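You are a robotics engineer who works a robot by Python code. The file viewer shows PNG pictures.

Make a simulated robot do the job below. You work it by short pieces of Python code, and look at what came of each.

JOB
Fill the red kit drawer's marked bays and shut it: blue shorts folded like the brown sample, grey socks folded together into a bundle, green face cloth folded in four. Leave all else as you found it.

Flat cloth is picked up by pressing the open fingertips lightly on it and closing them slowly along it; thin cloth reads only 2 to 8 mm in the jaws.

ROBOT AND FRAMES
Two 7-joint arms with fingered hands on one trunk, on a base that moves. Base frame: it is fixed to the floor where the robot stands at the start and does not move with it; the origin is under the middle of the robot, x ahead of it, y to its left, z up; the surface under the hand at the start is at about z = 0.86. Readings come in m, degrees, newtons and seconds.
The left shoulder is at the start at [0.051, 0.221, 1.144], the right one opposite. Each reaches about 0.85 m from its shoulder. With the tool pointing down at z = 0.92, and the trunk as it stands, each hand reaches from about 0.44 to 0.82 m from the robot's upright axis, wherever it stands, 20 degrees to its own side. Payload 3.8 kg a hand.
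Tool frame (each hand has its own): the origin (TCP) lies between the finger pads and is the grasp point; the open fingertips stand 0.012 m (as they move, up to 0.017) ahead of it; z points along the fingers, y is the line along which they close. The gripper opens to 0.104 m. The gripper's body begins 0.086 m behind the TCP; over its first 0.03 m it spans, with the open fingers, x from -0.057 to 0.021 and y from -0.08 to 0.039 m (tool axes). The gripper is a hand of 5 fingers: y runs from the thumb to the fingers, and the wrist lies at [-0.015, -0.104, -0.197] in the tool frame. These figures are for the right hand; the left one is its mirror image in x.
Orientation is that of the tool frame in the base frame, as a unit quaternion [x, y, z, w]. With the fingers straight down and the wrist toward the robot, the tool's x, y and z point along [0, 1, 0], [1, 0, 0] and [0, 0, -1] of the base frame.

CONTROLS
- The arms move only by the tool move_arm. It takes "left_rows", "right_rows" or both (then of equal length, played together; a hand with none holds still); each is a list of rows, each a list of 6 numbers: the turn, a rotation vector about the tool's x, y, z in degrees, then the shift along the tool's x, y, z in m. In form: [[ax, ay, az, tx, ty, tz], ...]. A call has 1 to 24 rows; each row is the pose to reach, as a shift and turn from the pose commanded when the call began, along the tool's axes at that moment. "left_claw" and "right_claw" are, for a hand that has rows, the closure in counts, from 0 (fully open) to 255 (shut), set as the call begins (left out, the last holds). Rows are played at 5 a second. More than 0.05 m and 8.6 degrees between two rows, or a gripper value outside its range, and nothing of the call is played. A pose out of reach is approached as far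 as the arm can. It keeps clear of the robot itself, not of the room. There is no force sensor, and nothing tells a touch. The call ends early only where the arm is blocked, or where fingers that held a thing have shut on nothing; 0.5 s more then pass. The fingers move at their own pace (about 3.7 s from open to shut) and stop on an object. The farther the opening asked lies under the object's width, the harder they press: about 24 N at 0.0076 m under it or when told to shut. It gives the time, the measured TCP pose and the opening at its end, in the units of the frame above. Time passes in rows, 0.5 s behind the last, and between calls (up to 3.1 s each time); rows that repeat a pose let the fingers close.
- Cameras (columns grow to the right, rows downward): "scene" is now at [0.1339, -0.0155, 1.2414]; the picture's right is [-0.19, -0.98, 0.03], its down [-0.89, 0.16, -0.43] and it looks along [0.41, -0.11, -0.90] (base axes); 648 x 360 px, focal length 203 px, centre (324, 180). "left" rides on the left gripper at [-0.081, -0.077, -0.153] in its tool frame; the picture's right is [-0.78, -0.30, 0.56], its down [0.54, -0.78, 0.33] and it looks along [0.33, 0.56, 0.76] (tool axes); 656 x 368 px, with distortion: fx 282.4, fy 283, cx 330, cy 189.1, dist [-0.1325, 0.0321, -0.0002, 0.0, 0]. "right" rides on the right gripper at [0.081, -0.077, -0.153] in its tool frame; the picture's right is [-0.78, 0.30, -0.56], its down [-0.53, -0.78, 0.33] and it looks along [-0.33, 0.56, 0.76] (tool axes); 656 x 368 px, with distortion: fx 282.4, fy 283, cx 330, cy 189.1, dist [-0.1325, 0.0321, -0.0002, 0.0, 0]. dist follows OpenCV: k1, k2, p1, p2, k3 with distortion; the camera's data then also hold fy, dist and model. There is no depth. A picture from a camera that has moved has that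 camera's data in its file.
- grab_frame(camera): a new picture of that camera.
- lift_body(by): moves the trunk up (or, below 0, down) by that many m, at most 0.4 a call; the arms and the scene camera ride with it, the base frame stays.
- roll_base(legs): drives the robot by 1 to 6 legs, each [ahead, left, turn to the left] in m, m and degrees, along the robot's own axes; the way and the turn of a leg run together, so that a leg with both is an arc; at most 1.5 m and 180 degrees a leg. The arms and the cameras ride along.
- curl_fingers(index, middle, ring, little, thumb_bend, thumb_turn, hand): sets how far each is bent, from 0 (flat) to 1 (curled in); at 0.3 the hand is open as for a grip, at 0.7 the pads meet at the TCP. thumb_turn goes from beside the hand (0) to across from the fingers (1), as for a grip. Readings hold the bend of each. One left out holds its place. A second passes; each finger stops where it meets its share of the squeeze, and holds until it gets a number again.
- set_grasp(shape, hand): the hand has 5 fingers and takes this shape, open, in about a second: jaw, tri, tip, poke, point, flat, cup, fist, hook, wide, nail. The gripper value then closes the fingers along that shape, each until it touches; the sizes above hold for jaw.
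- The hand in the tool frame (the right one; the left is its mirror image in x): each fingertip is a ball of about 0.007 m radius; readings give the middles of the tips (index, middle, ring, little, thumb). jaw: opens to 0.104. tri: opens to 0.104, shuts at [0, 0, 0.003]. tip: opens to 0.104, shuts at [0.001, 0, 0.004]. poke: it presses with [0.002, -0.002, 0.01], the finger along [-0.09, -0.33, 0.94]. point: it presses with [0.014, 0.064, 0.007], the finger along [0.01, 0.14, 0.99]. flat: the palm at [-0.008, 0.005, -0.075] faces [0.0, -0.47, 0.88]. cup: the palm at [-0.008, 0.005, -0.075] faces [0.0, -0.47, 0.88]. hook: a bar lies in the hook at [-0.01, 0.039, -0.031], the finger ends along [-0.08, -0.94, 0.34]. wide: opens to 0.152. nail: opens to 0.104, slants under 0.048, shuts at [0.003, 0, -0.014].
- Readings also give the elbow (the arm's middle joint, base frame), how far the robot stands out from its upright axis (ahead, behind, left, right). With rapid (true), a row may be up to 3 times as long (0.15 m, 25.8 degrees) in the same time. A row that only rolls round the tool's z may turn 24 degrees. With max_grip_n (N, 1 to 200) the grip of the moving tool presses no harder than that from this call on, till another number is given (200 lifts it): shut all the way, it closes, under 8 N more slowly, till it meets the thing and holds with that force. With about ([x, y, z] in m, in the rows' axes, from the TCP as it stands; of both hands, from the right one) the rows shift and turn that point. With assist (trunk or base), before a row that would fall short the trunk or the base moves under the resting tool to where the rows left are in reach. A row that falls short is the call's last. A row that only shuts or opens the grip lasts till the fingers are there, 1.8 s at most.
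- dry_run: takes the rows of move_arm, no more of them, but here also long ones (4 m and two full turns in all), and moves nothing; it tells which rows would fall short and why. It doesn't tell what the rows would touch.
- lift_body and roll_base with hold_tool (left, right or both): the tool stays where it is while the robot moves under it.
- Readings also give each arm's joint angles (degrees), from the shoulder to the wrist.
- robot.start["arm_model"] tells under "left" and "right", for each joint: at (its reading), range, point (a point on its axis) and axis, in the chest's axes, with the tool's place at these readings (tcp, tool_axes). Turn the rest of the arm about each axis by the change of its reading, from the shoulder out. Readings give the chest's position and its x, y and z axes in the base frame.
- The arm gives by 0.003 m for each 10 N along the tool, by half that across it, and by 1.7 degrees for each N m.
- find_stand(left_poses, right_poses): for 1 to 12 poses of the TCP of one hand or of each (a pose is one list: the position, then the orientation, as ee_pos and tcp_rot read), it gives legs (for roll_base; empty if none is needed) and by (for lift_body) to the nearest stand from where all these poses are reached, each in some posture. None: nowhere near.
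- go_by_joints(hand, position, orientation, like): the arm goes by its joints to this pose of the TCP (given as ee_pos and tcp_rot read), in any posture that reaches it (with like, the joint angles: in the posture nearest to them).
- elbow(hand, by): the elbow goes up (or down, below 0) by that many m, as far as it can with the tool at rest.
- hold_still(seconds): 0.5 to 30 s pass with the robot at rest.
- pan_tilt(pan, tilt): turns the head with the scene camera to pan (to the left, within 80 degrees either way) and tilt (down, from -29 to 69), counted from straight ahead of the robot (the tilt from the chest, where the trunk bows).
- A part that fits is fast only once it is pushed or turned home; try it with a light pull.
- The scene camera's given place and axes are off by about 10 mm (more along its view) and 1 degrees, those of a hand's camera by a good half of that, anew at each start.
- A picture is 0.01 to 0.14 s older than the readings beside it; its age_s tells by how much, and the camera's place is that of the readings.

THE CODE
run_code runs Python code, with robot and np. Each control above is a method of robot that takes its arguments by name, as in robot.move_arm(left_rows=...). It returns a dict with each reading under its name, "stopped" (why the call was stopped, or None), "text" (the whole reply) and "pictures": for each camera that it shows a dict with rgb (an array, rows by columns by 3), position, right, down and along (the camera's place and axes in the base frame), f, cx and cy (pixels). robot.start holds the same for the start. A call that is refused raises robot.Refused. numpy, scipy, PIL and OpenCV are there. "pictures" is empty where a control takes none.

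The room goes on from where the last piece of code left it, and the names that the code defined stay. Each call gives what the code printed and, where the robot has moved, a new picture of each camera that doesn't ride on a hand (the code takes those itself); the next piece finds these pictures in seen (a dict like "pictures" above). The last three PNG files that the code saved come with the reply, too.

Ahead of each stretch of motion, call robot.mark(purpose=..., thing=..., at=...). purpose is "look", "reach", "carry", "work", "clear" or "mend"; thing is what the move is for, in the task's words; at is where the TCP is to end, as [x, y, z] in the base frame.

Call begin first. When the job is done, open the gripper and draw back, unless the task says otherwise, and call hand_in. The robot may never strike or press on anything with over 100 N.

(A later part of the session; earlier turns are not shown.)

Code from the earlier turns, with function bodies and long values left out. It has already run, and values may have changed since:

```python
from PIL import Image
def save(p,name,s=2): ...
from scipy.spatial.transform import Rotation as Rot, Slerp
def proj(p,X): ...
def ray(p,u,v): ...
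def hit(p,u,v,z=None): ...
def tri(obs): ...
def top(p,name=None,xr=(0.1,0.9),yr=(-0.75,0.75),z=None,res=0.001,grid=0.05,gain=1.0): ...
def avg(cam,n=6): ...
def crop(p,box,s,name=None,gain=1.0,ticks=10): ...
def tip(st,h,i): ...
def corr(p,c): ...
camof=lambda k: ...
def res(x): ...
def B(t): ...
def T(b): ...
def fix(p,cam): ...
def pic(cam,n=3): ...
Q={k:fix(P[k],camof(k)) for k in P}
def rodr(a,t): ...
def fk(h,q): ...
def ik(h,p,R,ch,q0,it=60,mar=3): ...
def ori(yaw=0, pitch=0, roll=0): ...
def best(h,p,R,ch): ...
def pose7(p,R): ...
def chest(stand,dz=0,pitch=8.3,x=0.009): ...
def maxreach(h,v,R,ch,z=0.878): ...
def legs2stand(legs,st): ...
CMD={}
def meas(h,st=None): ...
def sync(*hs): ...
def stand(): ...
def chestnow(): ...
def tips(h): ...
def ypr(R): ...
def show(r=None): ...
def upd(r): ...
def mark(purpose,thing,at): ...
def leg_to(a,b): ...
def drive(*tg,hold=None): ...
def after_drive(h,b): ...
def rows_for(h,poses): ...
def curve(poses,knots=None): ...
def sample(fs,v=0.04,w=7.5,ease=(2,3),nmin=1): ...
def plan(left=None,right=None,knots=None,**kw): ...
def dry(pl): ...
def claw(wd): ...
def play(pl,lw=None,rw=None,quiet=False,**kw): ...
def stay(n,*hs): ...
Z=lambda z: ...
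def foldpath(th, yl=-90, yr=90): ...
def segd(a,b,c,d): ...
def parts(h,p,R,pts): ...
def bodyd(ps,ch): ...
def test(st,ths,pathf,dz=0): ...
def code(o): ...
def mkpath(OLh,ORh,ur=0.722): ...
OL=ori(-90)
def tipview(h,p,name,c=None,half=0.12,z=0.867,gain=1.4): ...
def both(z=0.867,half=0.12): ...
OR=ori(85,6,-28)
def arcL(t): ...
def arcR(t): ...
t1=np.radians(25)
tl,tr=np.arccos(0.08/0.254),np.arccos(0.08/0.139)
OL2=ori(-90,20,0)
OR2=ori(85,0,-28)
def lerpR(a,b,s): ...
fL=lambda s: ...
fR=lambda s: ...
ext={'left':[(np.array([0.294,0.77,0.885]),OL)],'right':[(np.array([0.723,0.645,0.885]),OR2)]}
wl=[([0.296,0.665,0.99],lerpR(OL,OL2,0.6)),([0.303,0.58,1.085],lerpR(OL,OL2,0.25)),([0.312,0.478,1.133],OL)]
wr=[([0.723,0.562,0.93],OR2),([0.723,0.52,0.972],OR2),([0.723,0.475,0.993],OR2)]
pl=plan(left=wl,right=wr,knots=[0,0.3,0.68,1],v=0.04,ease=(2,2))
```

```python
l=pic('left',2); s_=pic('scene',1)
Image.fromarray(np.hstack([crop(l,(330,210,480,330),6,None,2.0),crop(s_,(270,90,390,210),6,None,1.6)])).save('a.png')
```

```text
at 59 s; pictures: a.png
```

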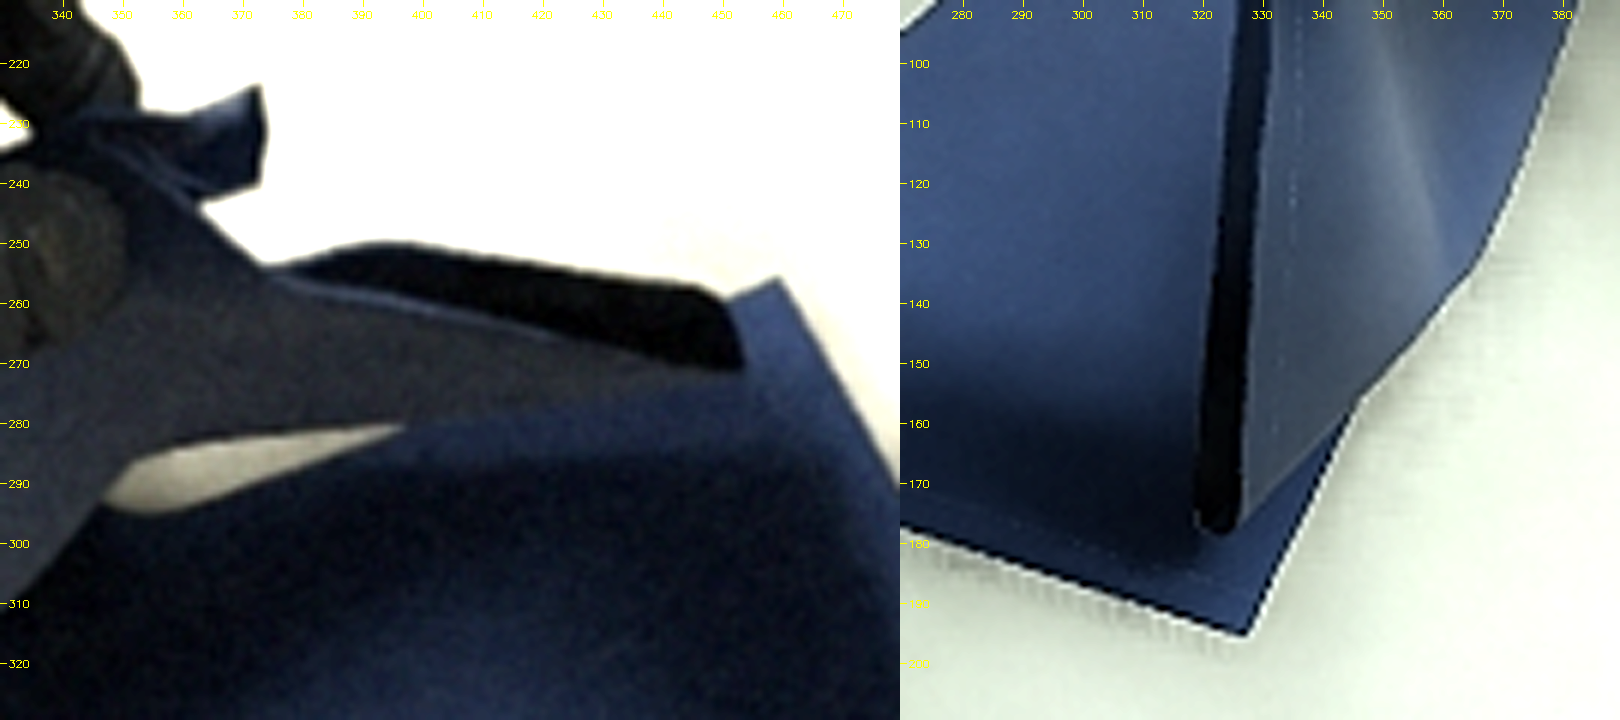

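```python
X,e=tri([(l,452,265),(s_,322.5,178)]); print(X,e, np.linalg.norm(X-meas('left')[0]))
print(tri([(l,459.5,255.5),(s_,327,195.5)]))
print(tri([(l,373,223.5),(s_,342,85.5)]))
```

```text
[0.2845 0.4854 0.9101] [np.float64(0.002341374518192096), np.float64(0.0023413745181919622)] 0.22468098116240015
(array([0.2749, 0.4696, 0.8614]), [np.float64(0.002072100458080069), np.float64(0.002072100458080009)])
(array([0.2933, 0.4743, 1.1065]), [np.float64(0.0016095755071277862), np.float64(0.001609575507127547)])
at 59 s; pictures: none, as the robot has not moved
```

```python
wl=[([0.298,0.461,1.094],OL),([0.295,0.50,1.077],OL),([0.293,0.555,1.037],lerpR(OL,OL2,0.2)),([0.292,0.615,0.975],lerpR(OL,OL2,0.5)),([0.292,0.662,0.92],lerpR(OL,OL2,0.85)),([0.292,0.686,0.887],OL2)]
wr=[([0.723,0.468,0.988],OR2),([0.723,0.485,0.98],OR2),([0.723,0.51,0.963],OR2),([0.723,0.538,0.935],OR2),([0.723,0.558,0.907],OR2),([0.723,0.569,0.888],OR2)]
pl=plan(left=wl,right=wr,v=0.024,ease=(2,3),knots=[0,0.16,0.29,0.47,0.7,0.89,1])
if dry(pl):
    mark('work','blue shorts',wl[-1][0])
    play(pl); both(z=0.87); Q['s9']=pic('scene'); top(Q['s9'],'t2.png',xr=(0.15,0.9),yr=(0.25,0.9),z=0.87,res=0.0008,gain=1.3)
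```

```text
17 rows: every row is in reach
left [0.2913 0.6872 0.8868] [-90.2  20.   -0.1] err [-0.0007  0.0012 -0.0002] w 0.0 q [62.3, 42.4, -56.3, 85.8, 120.5, -89.1, -83.3]
right [0.7223 0.5709 0.888 ] [ 84.9  -0.1 -28. ] err [-0.0007  0.0019  0.    ] w 0.0 q [83.7, 29.7, -74.0, 51.5, 77.7, -43.6, -45.8]
stand [-0.04  0.38 29.8 ] chest [-0.0292  0.388   1.1496] t 63.1
at 63 s; pictures: scene, t1.png, a.png, t2.png
```

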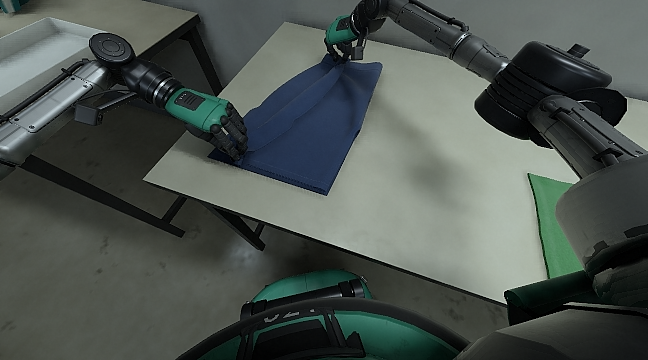

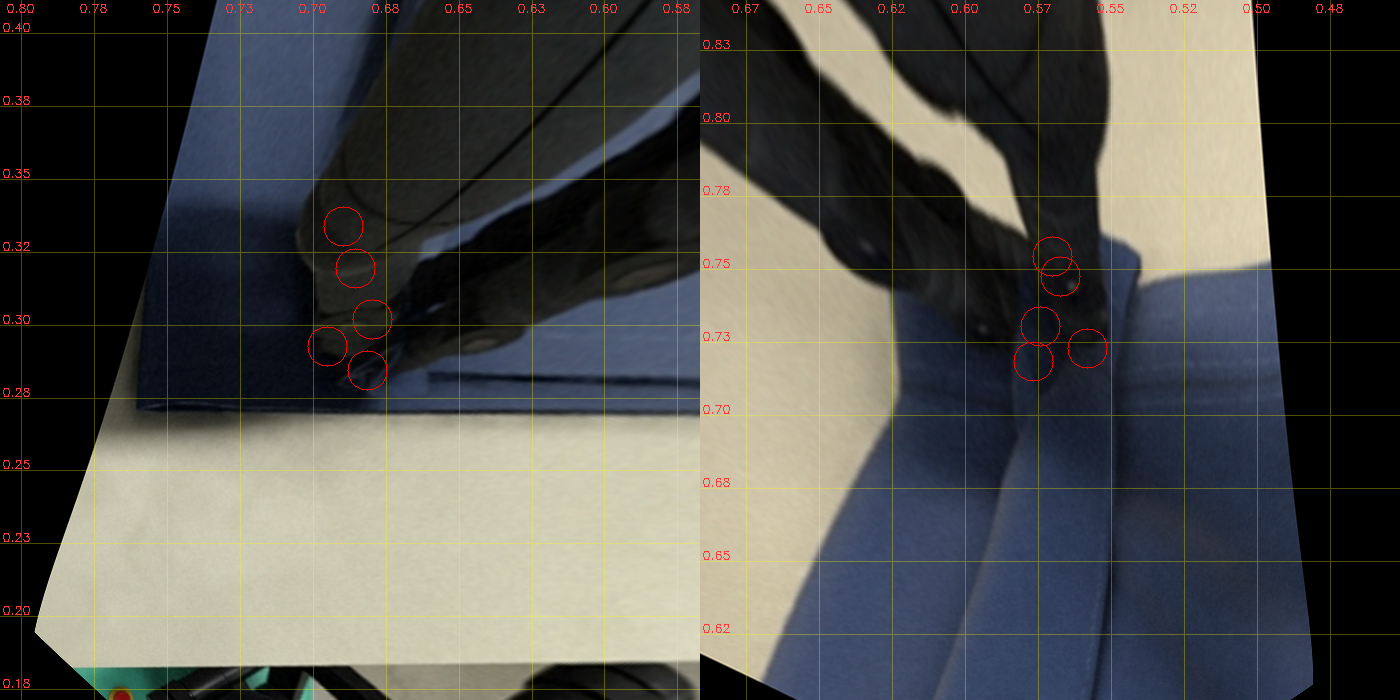

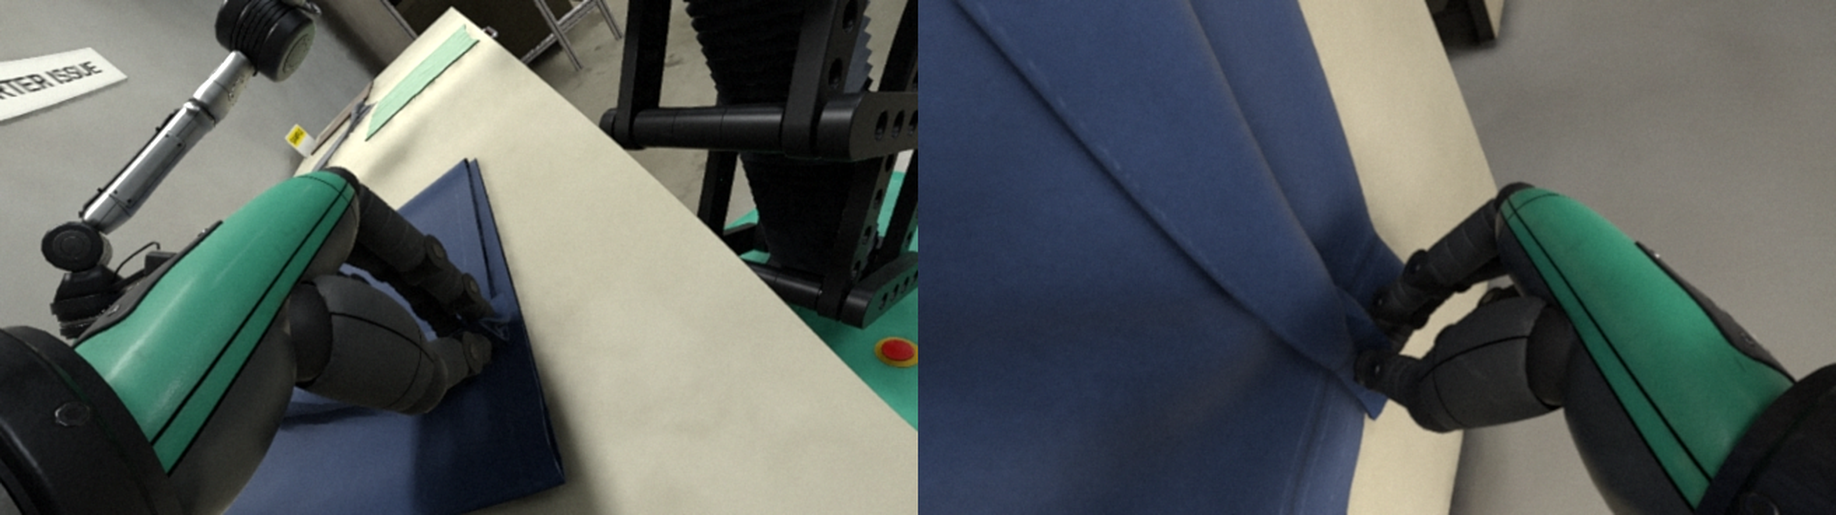

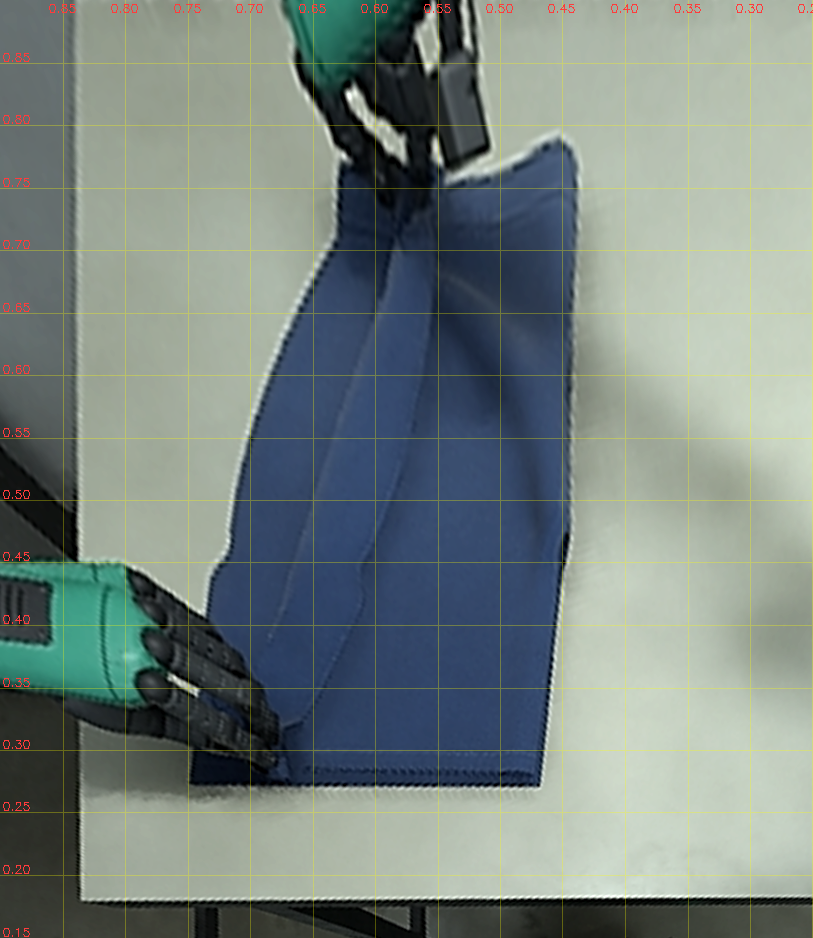

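```python
OL3=ori(-90,-8,0); OR3=ori(85,9,-26)
L=[(np.array([0.293+0.001*i,0.686+0.0035*i,0.887+0.0003*i]),lerpR(OL2,OL3,i/5)) for i in range(1,6)]
R=[(np.array([0.723-0.001*i,0.569+0.004*i,0.888]),lerpR(OR2,OR3,i/5)) for i in range(1,6)]
for i in range(1,9):
    L.append((np.array([0.298,0.7035+0.0108*i,0.8885-0.0003*i]),OL3)); R.append((np.array([0.718,0.589+0.0098*i,0.888-0.0003*i]),OR3))
for dv,dz in((0.004,0.01),(0.004,0.03),(0,0.055),(-0.005,0.075),(-0.008,0.085)):
    L.append((L[12][0]+[0,dv,dz],OL3)); R.append((R[12][0]+[-dz*0.4,dv,dz],OR3))
pl={'left':L,'right':R}
if dry(pl):
    mark('work','blue shorts',L[12][0])
    play(pl,lw=0.03,rw=0.03); both(z=0.87); Q['s9']=pic('scene'); top(Q['s9'],'t2.png',xr=(0.15,0.9),yr=(0.25,0.9),z=0.87,res=0.0008,gain=1.3)
```

```text
18 rows: every row is in reach
left [0.2967 0.7838 0.97  ] [-89.9  -7.6  -0. ] err [-0.0013  0.0019 -0.0011] w 0.0299 q [81.3, 44.5, -60.1, 86.4, 106.1, -101.0, -75.7]
right [0.6836 0.6606 0.9696] [ 84.9   8.9 -26.1] err [-0.0004  0.0012 -0.001 ] w 0.0304 q [89.6, 23.7, -73.6, 53.7, 76.5, -43.5, -34.3]
stand [-0.04  0.38 29.8 ] chest [-0.0293  0.3881  1.15  ] t 67.2
at 67 s; pictures: scene, t1.png, a.png, t2.png
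```

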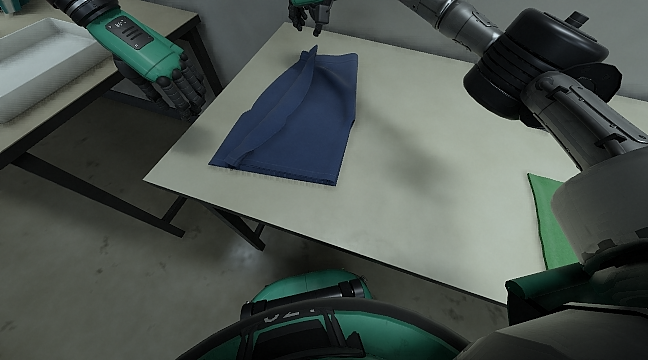

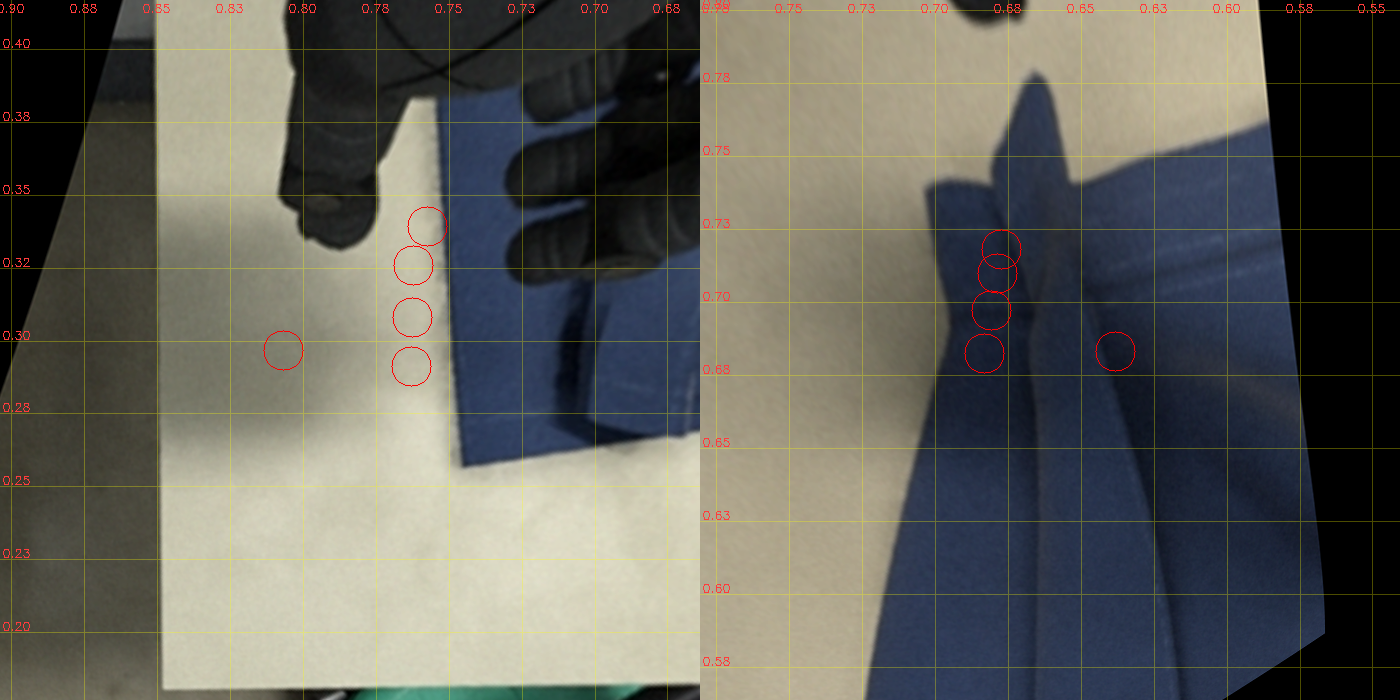

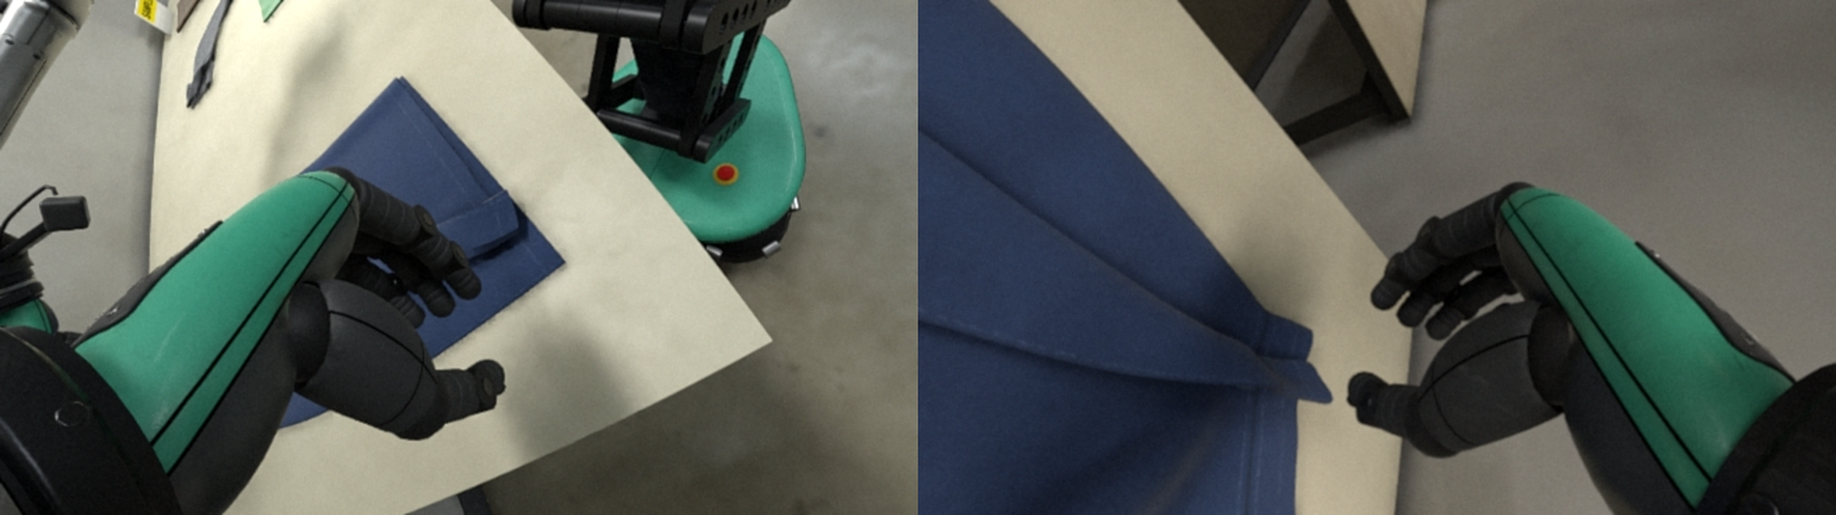

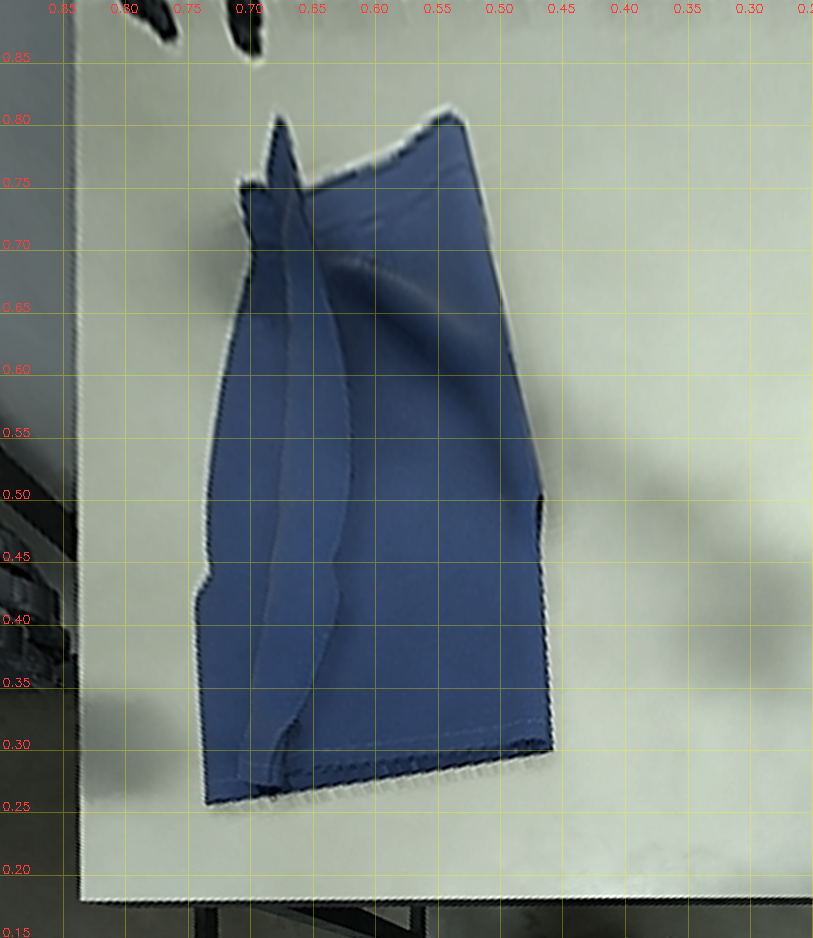

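```python
l,r=pic('left',6),pic('right',6)
top(r,'t1.png',xr=(0.3,0.85),yr=(0.4,0.85),z=0.876,res=0.0006,gain=1.8,grid=0.025)
top(Q['s9'],'t2.png',xr=(0.22,0.85),yr=(0.4,0.85),z=0.876,res=0.0006,gain=1.8,grid=0.025)
crop(l,(300,40,430,220),6,'a.png',1.8);
```

```text
at 67 s; pictures: t1.png, t2.png, a.png
```

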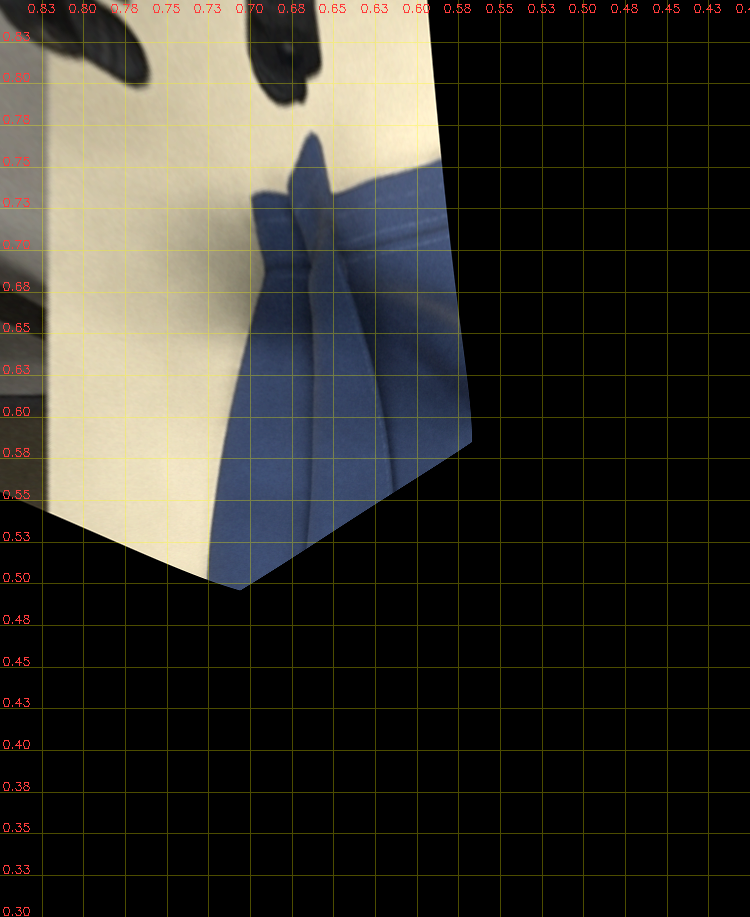

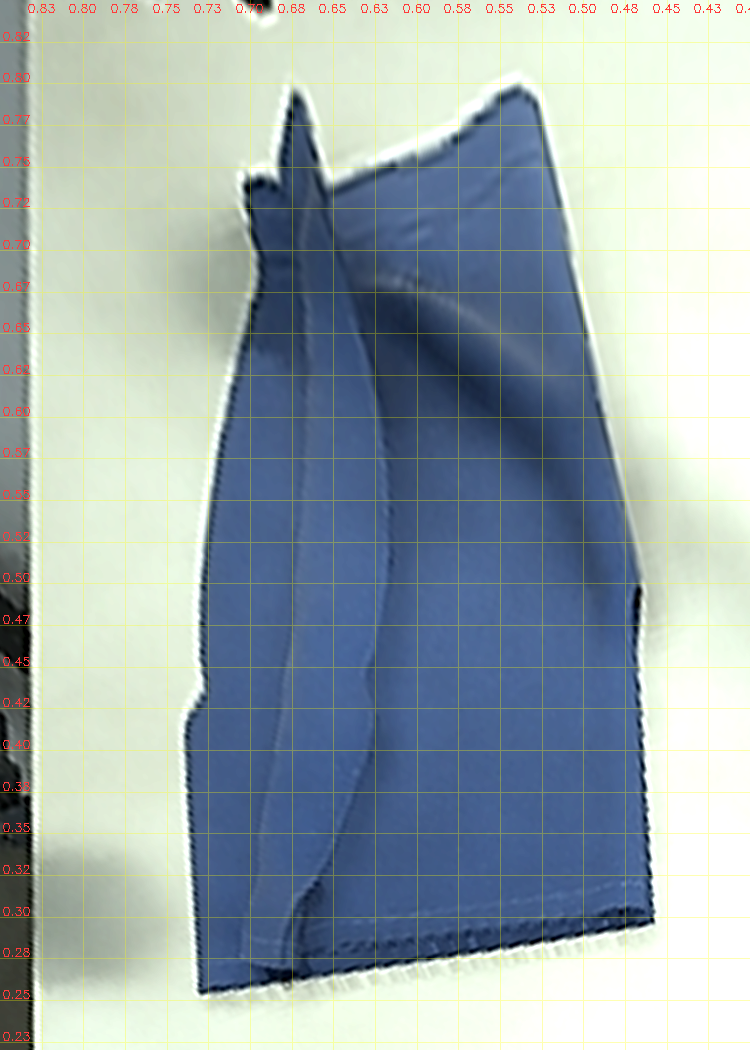

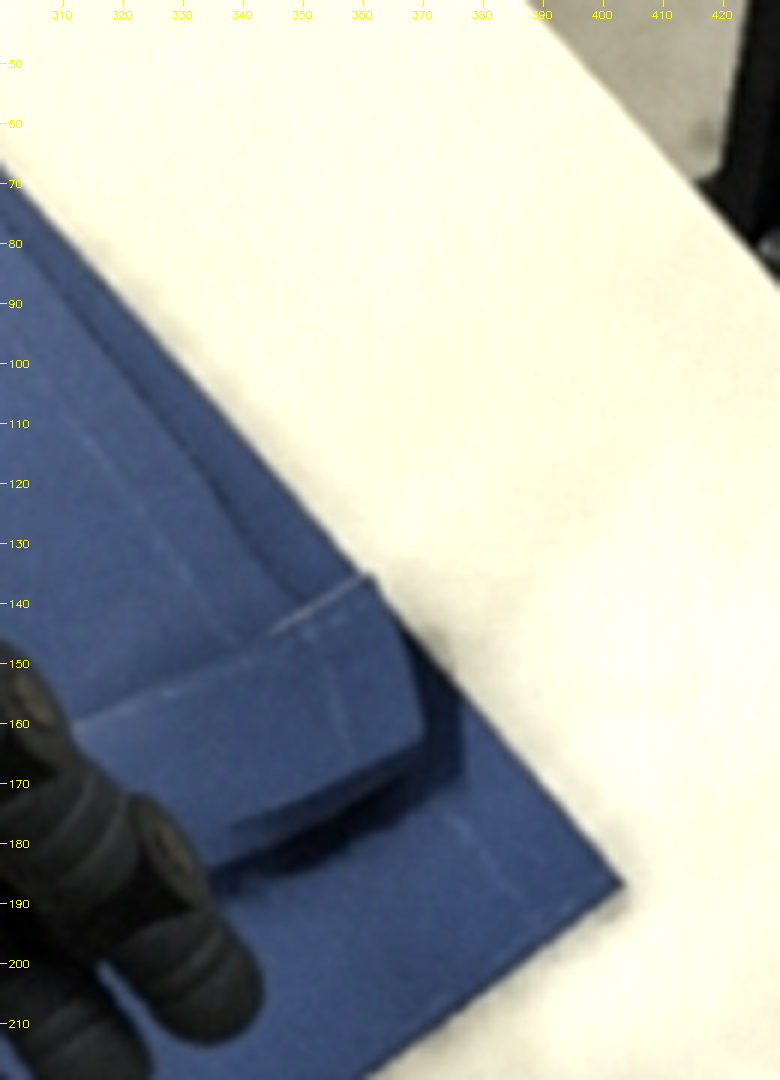

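```python
def tcp_for(h,R,i,pt,tipsT):  # TCP so that tip i's centre is at pt
    return np.array(pt,float)-R.apply(tipsT[i])
def ftips(h,w):
    sg=1 if h=='right' else -1; y=w/2+0.0075
    return np.array([[0.006*sg,y,0.004],[-0.011*sg,y,0.0042],[-0.0275*sg,y+0.001,0],[-0.042*sg,y+0.002,-0.0125],[0,-y-0.0008,0.0033]])
OLd=ori(-81,-12,0); ORp=ori(75,0,0)
PLd=tcp_for('left',OLd,0,[0.475,0.634,0.886],ftips('left',0.07)); PRp=np.array([0.497,0.52,0.889])
wl=[(PLd+[-0.03,0.02,0.05],OLd),(PLd,OLd)]; wr=[(PRp+[0.03,0.02,0.05],ORp),(PRp,ORp)]
pl=plan(left=wl,right=wr,knots=[0,0.7,1],v=0.04)
dv=np.array([-0.16,0.987,0])
dry({'left':pl['left']+[(PLd+Z(-0.014),OLd),(PLd+Z(-0.014)+dv*0.115,OLd)],'right':pl['right']+[(PRp+Z(-0.014),ORp)]*2})
if dry(pl):
    mark('mend','blue shorts',PLd)
    play(pl,lw=0.07); print(tips('left'),tips('right')); both(z=0.876);
```

```text
11 rows: every row is in reach
9 rows: every row is in reach
left [0.4735 0.6767 0.8981] [-80.9 -11.8  -0.2] err [-0.0011  0.0016 -0.0006] w 0.0712 q [87.2, 4.2, -68.8, 41.5, 91.8, -88.8, -75.7]
right [0.4966 0.5209 0.889 ] [75.  -0.2  0.1] err [-0.0004  0.0009 -0.    ] w 0.0304 q [79.6, 57.1, -76.7, 105.4, 78.4, -53.3, 2.3]
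stand [-0.04  0.38 29.8 ] chest [-0.029   0.3884  1.1487] t 69.5
[[0.4734 0.6359 0.8857]
 [0.4905 0.6382 0.8857]
 [0.5059 0.6402 0.8891]
 [0.5234 0.6373 0.9017]
 [0.466  0.72   0.904 ]] [[0.4967 0.5431 0.8848]
 [0.5131 0.5388 0.885 ]
 [0.5292 0.5355 0.8894]
 [0.5441 0.5337 0.9011]
 [0.491  0.4987 0.8865]]
at 69 s; pictures: scene, t1.png, a.png
```

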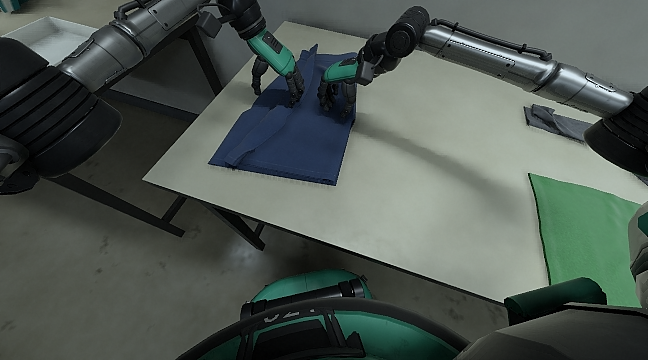

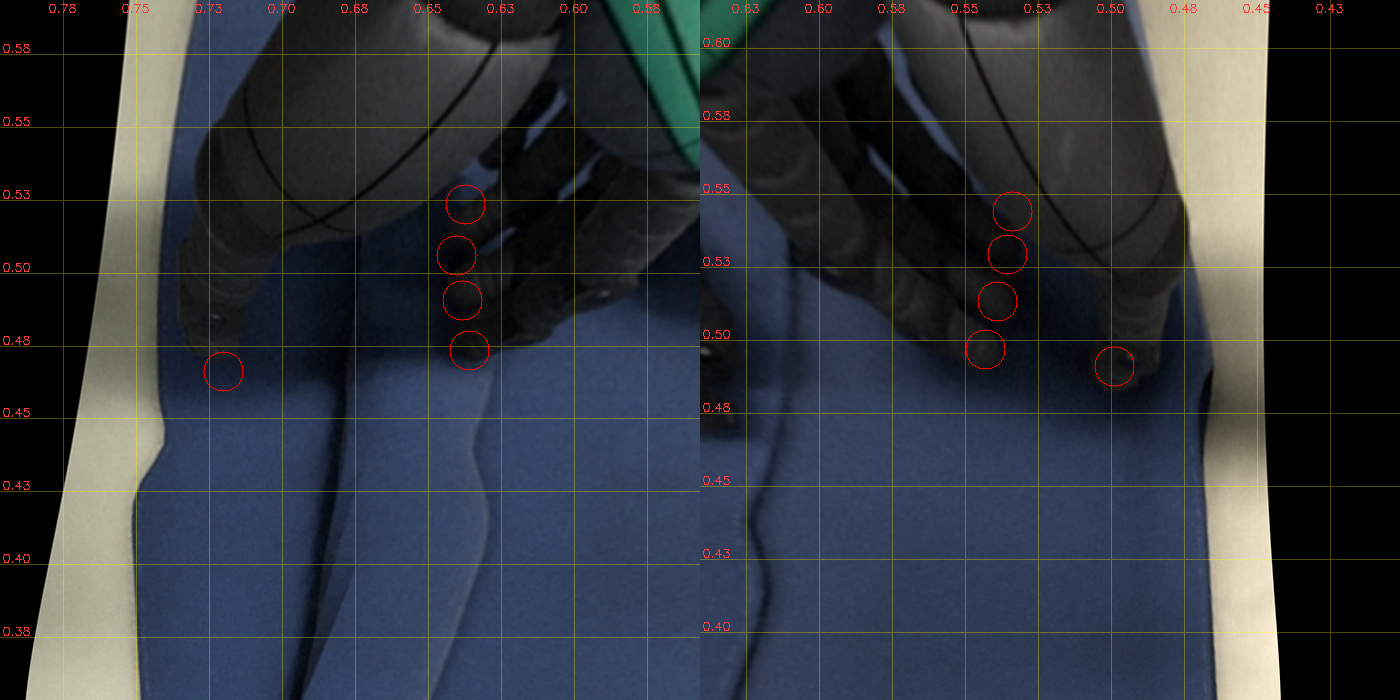

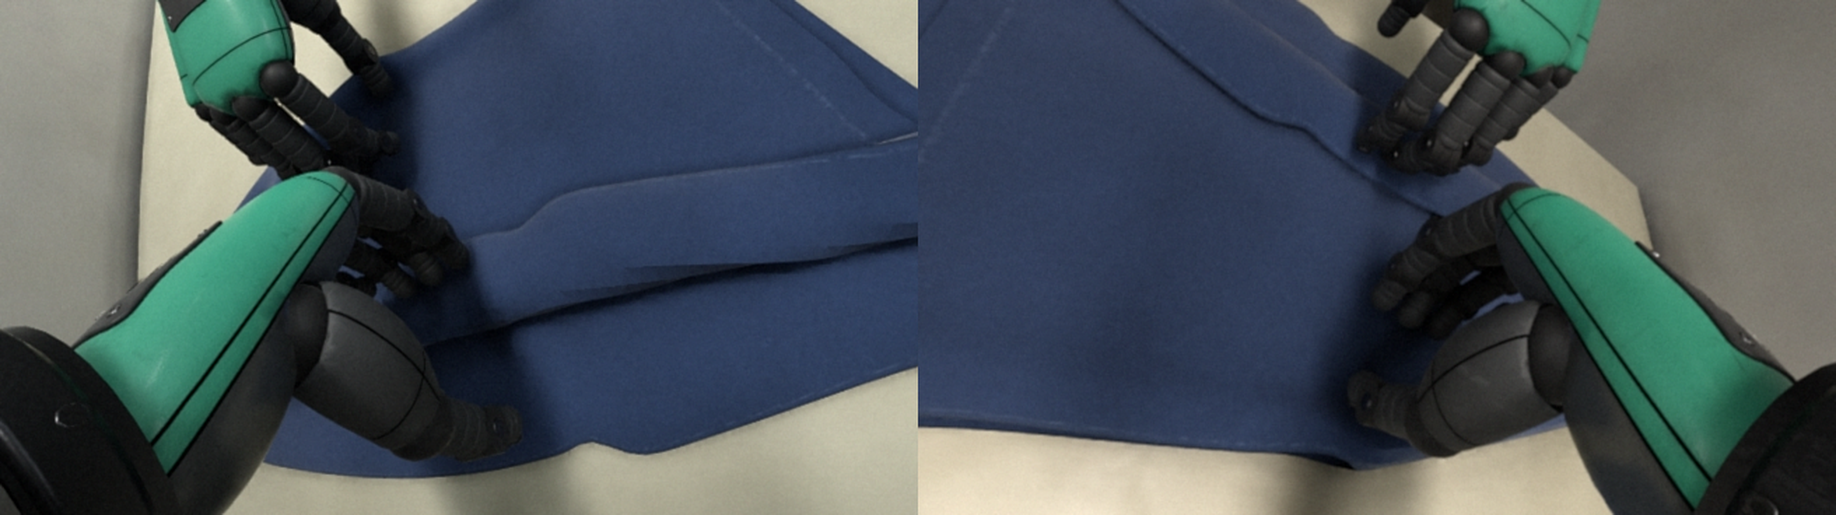

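```python
PLd=CMD['left'][0]+[0,-0.004,-0.0135]; PRp=CMD['right'][0]+Z(-0.015)
play(plan(left=[(PLd,OLd)],right=[(PRp,ORp)],v=0.008,ease=(1,2))); print(tips('left')[:,2],tips('right')[:,2])
```

```text
left [0.4731 0.672  0.8868] [-80.9 -11.6  -0. ] err [-0.0015  0.0009  0.0016] w 0.0701 q [85.9, 3.9, -68.8, 41.5, 91.3, -87.6, -75.9]
right [0.497  0.5219 0.877 ] [75.   0.1 -0.1] err [0.     0.0019 0.003 ] w 0.0306 q [78.3, 56.7, -77.1, 104.7, 77.1, -51.8, 2.1]
stand [-0.04  0.38 29.8 ] chest [-0.0298  0.3879  1.1487] t 70.5
[0.8752 0.8751 0.878  0.8908 0.8925] [0.8725 0.874  0.8776 0.8894 0.8743]
at 71 s; pictures: scene
```

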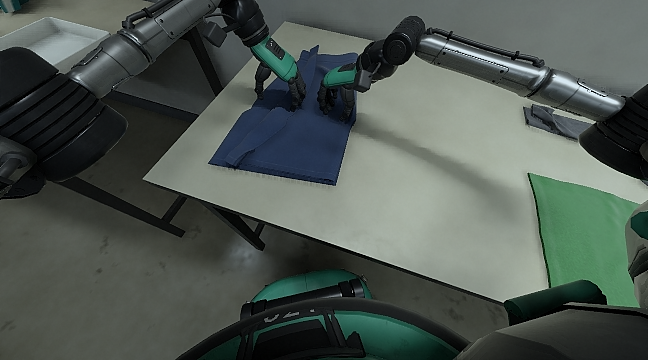

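```python
play(plan(left=[(PLd+dv*0.06,OLd)],v=0.012,ease=(2,1))); both(z=0.873);
```

```text
left [0.4644 0.7281 0.8868] [-81.2 -11.2   0. ] err [-0.0006 -0.0023  0.0016] w 0.0707 q [87.3, 6.7, -69.3, 35.8, 93.6, -89.4, -83.8]
right [0.497  0.5219 0.8771] [75.   0.4 -0.2] err [0.     0.0019 0.0031] w 0.0331 q [78.1, 56.7, -77.2, 104.7, 77.0, -51.5, 2.1]
stand [-0.04   0.381 29.8  ] chest [-0.03    0.3875  1.1499] t 72.4
at 73 s; pictures: scene, t1.png, a.png
```

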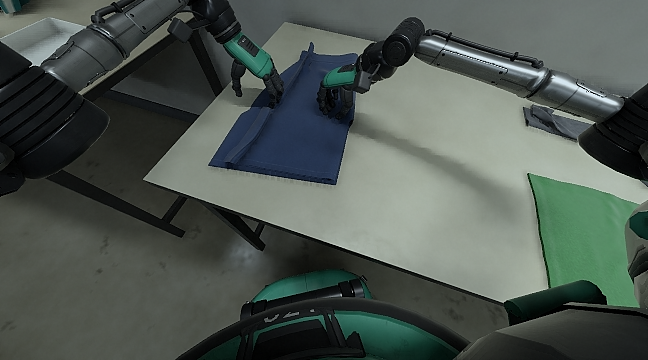

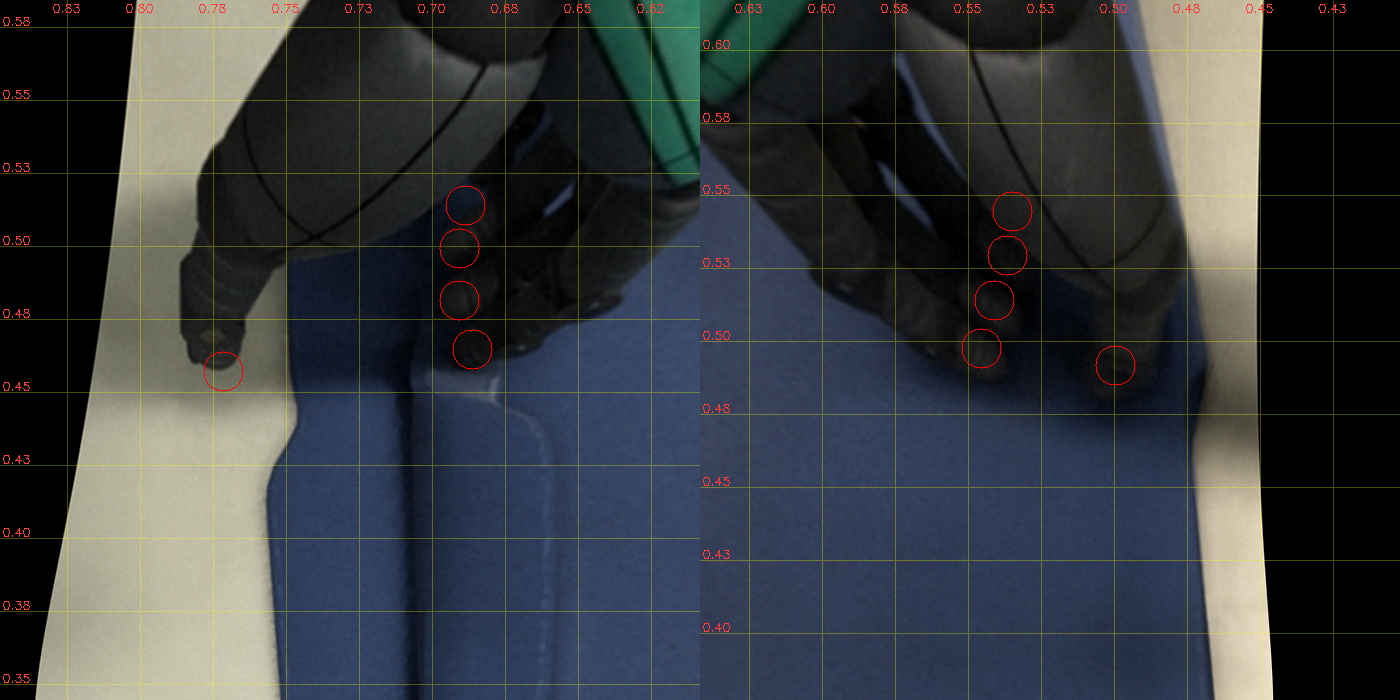

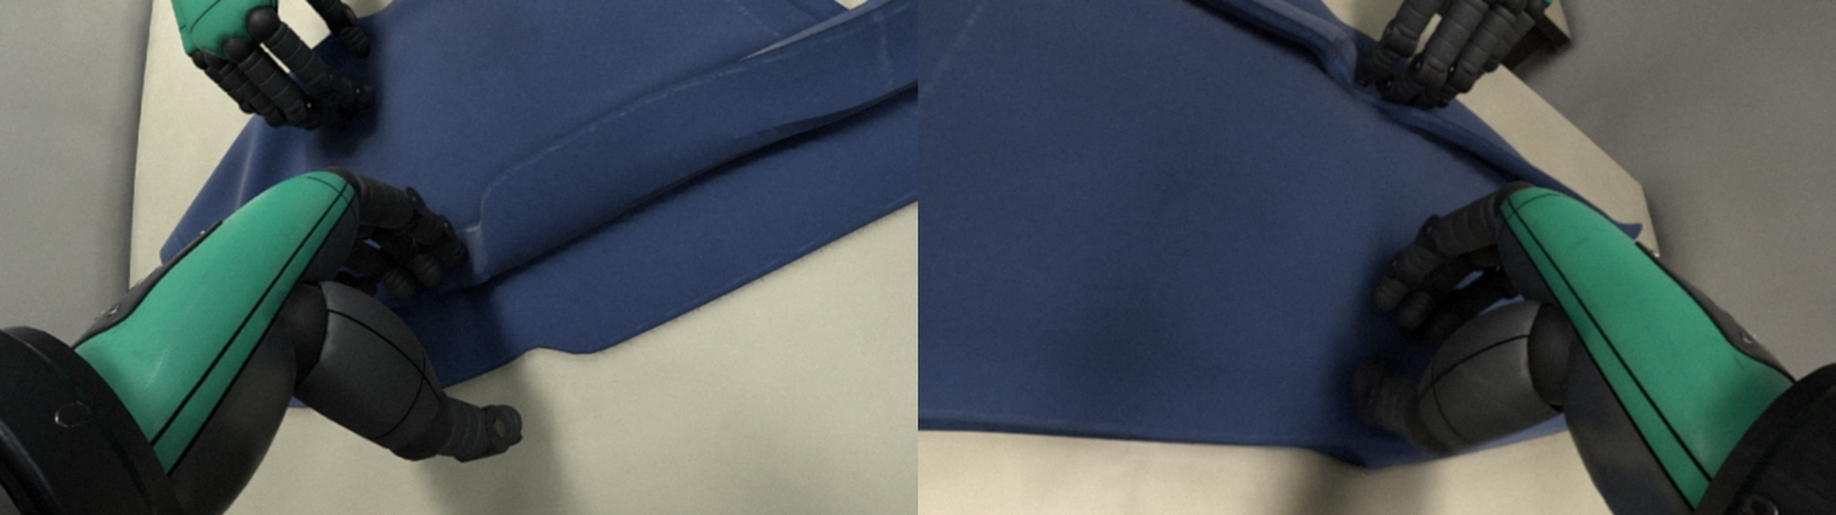

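```python
pl=plan(left=[(PLd+dv*0.118+Z(-0.0005),OLd)],v=0.012,ease=(1,2))
if dry(pl): play(pl); both(z=0.87); Q['s9']=pic('scene'); top(Q['s9'],'t2.png',xr=(0.22,0.85),yr=(0.4,0.85),z=0.872,res=0.0006,gain=1.8,grid=0.025)
```

```text
6 rows: every row is in reach
left [0.455  0.7886 0.8833] [-81.  -11.8  -0.1] err [-0.0007  0.001  -0.0014] w 0.071 q [90.2, 3.8, -68.2, 19.4, 92.3, -92.2, -96.2]
right [0.4971 0.5232 0.877 ] [75.   0.3 -0.1] err [0.0001 0.0032 0.003 ] w 0.0218 q [78.1, 56.7, -77.1, 104.7, 77.0, -51.4, 2.1]
stand [-0.04  0.38 29.8 ] chest [-0.0295  0.3884  1.1497] t 75.6
at 76 s; pictures: scene, t1.png, a.png, t2.png
```

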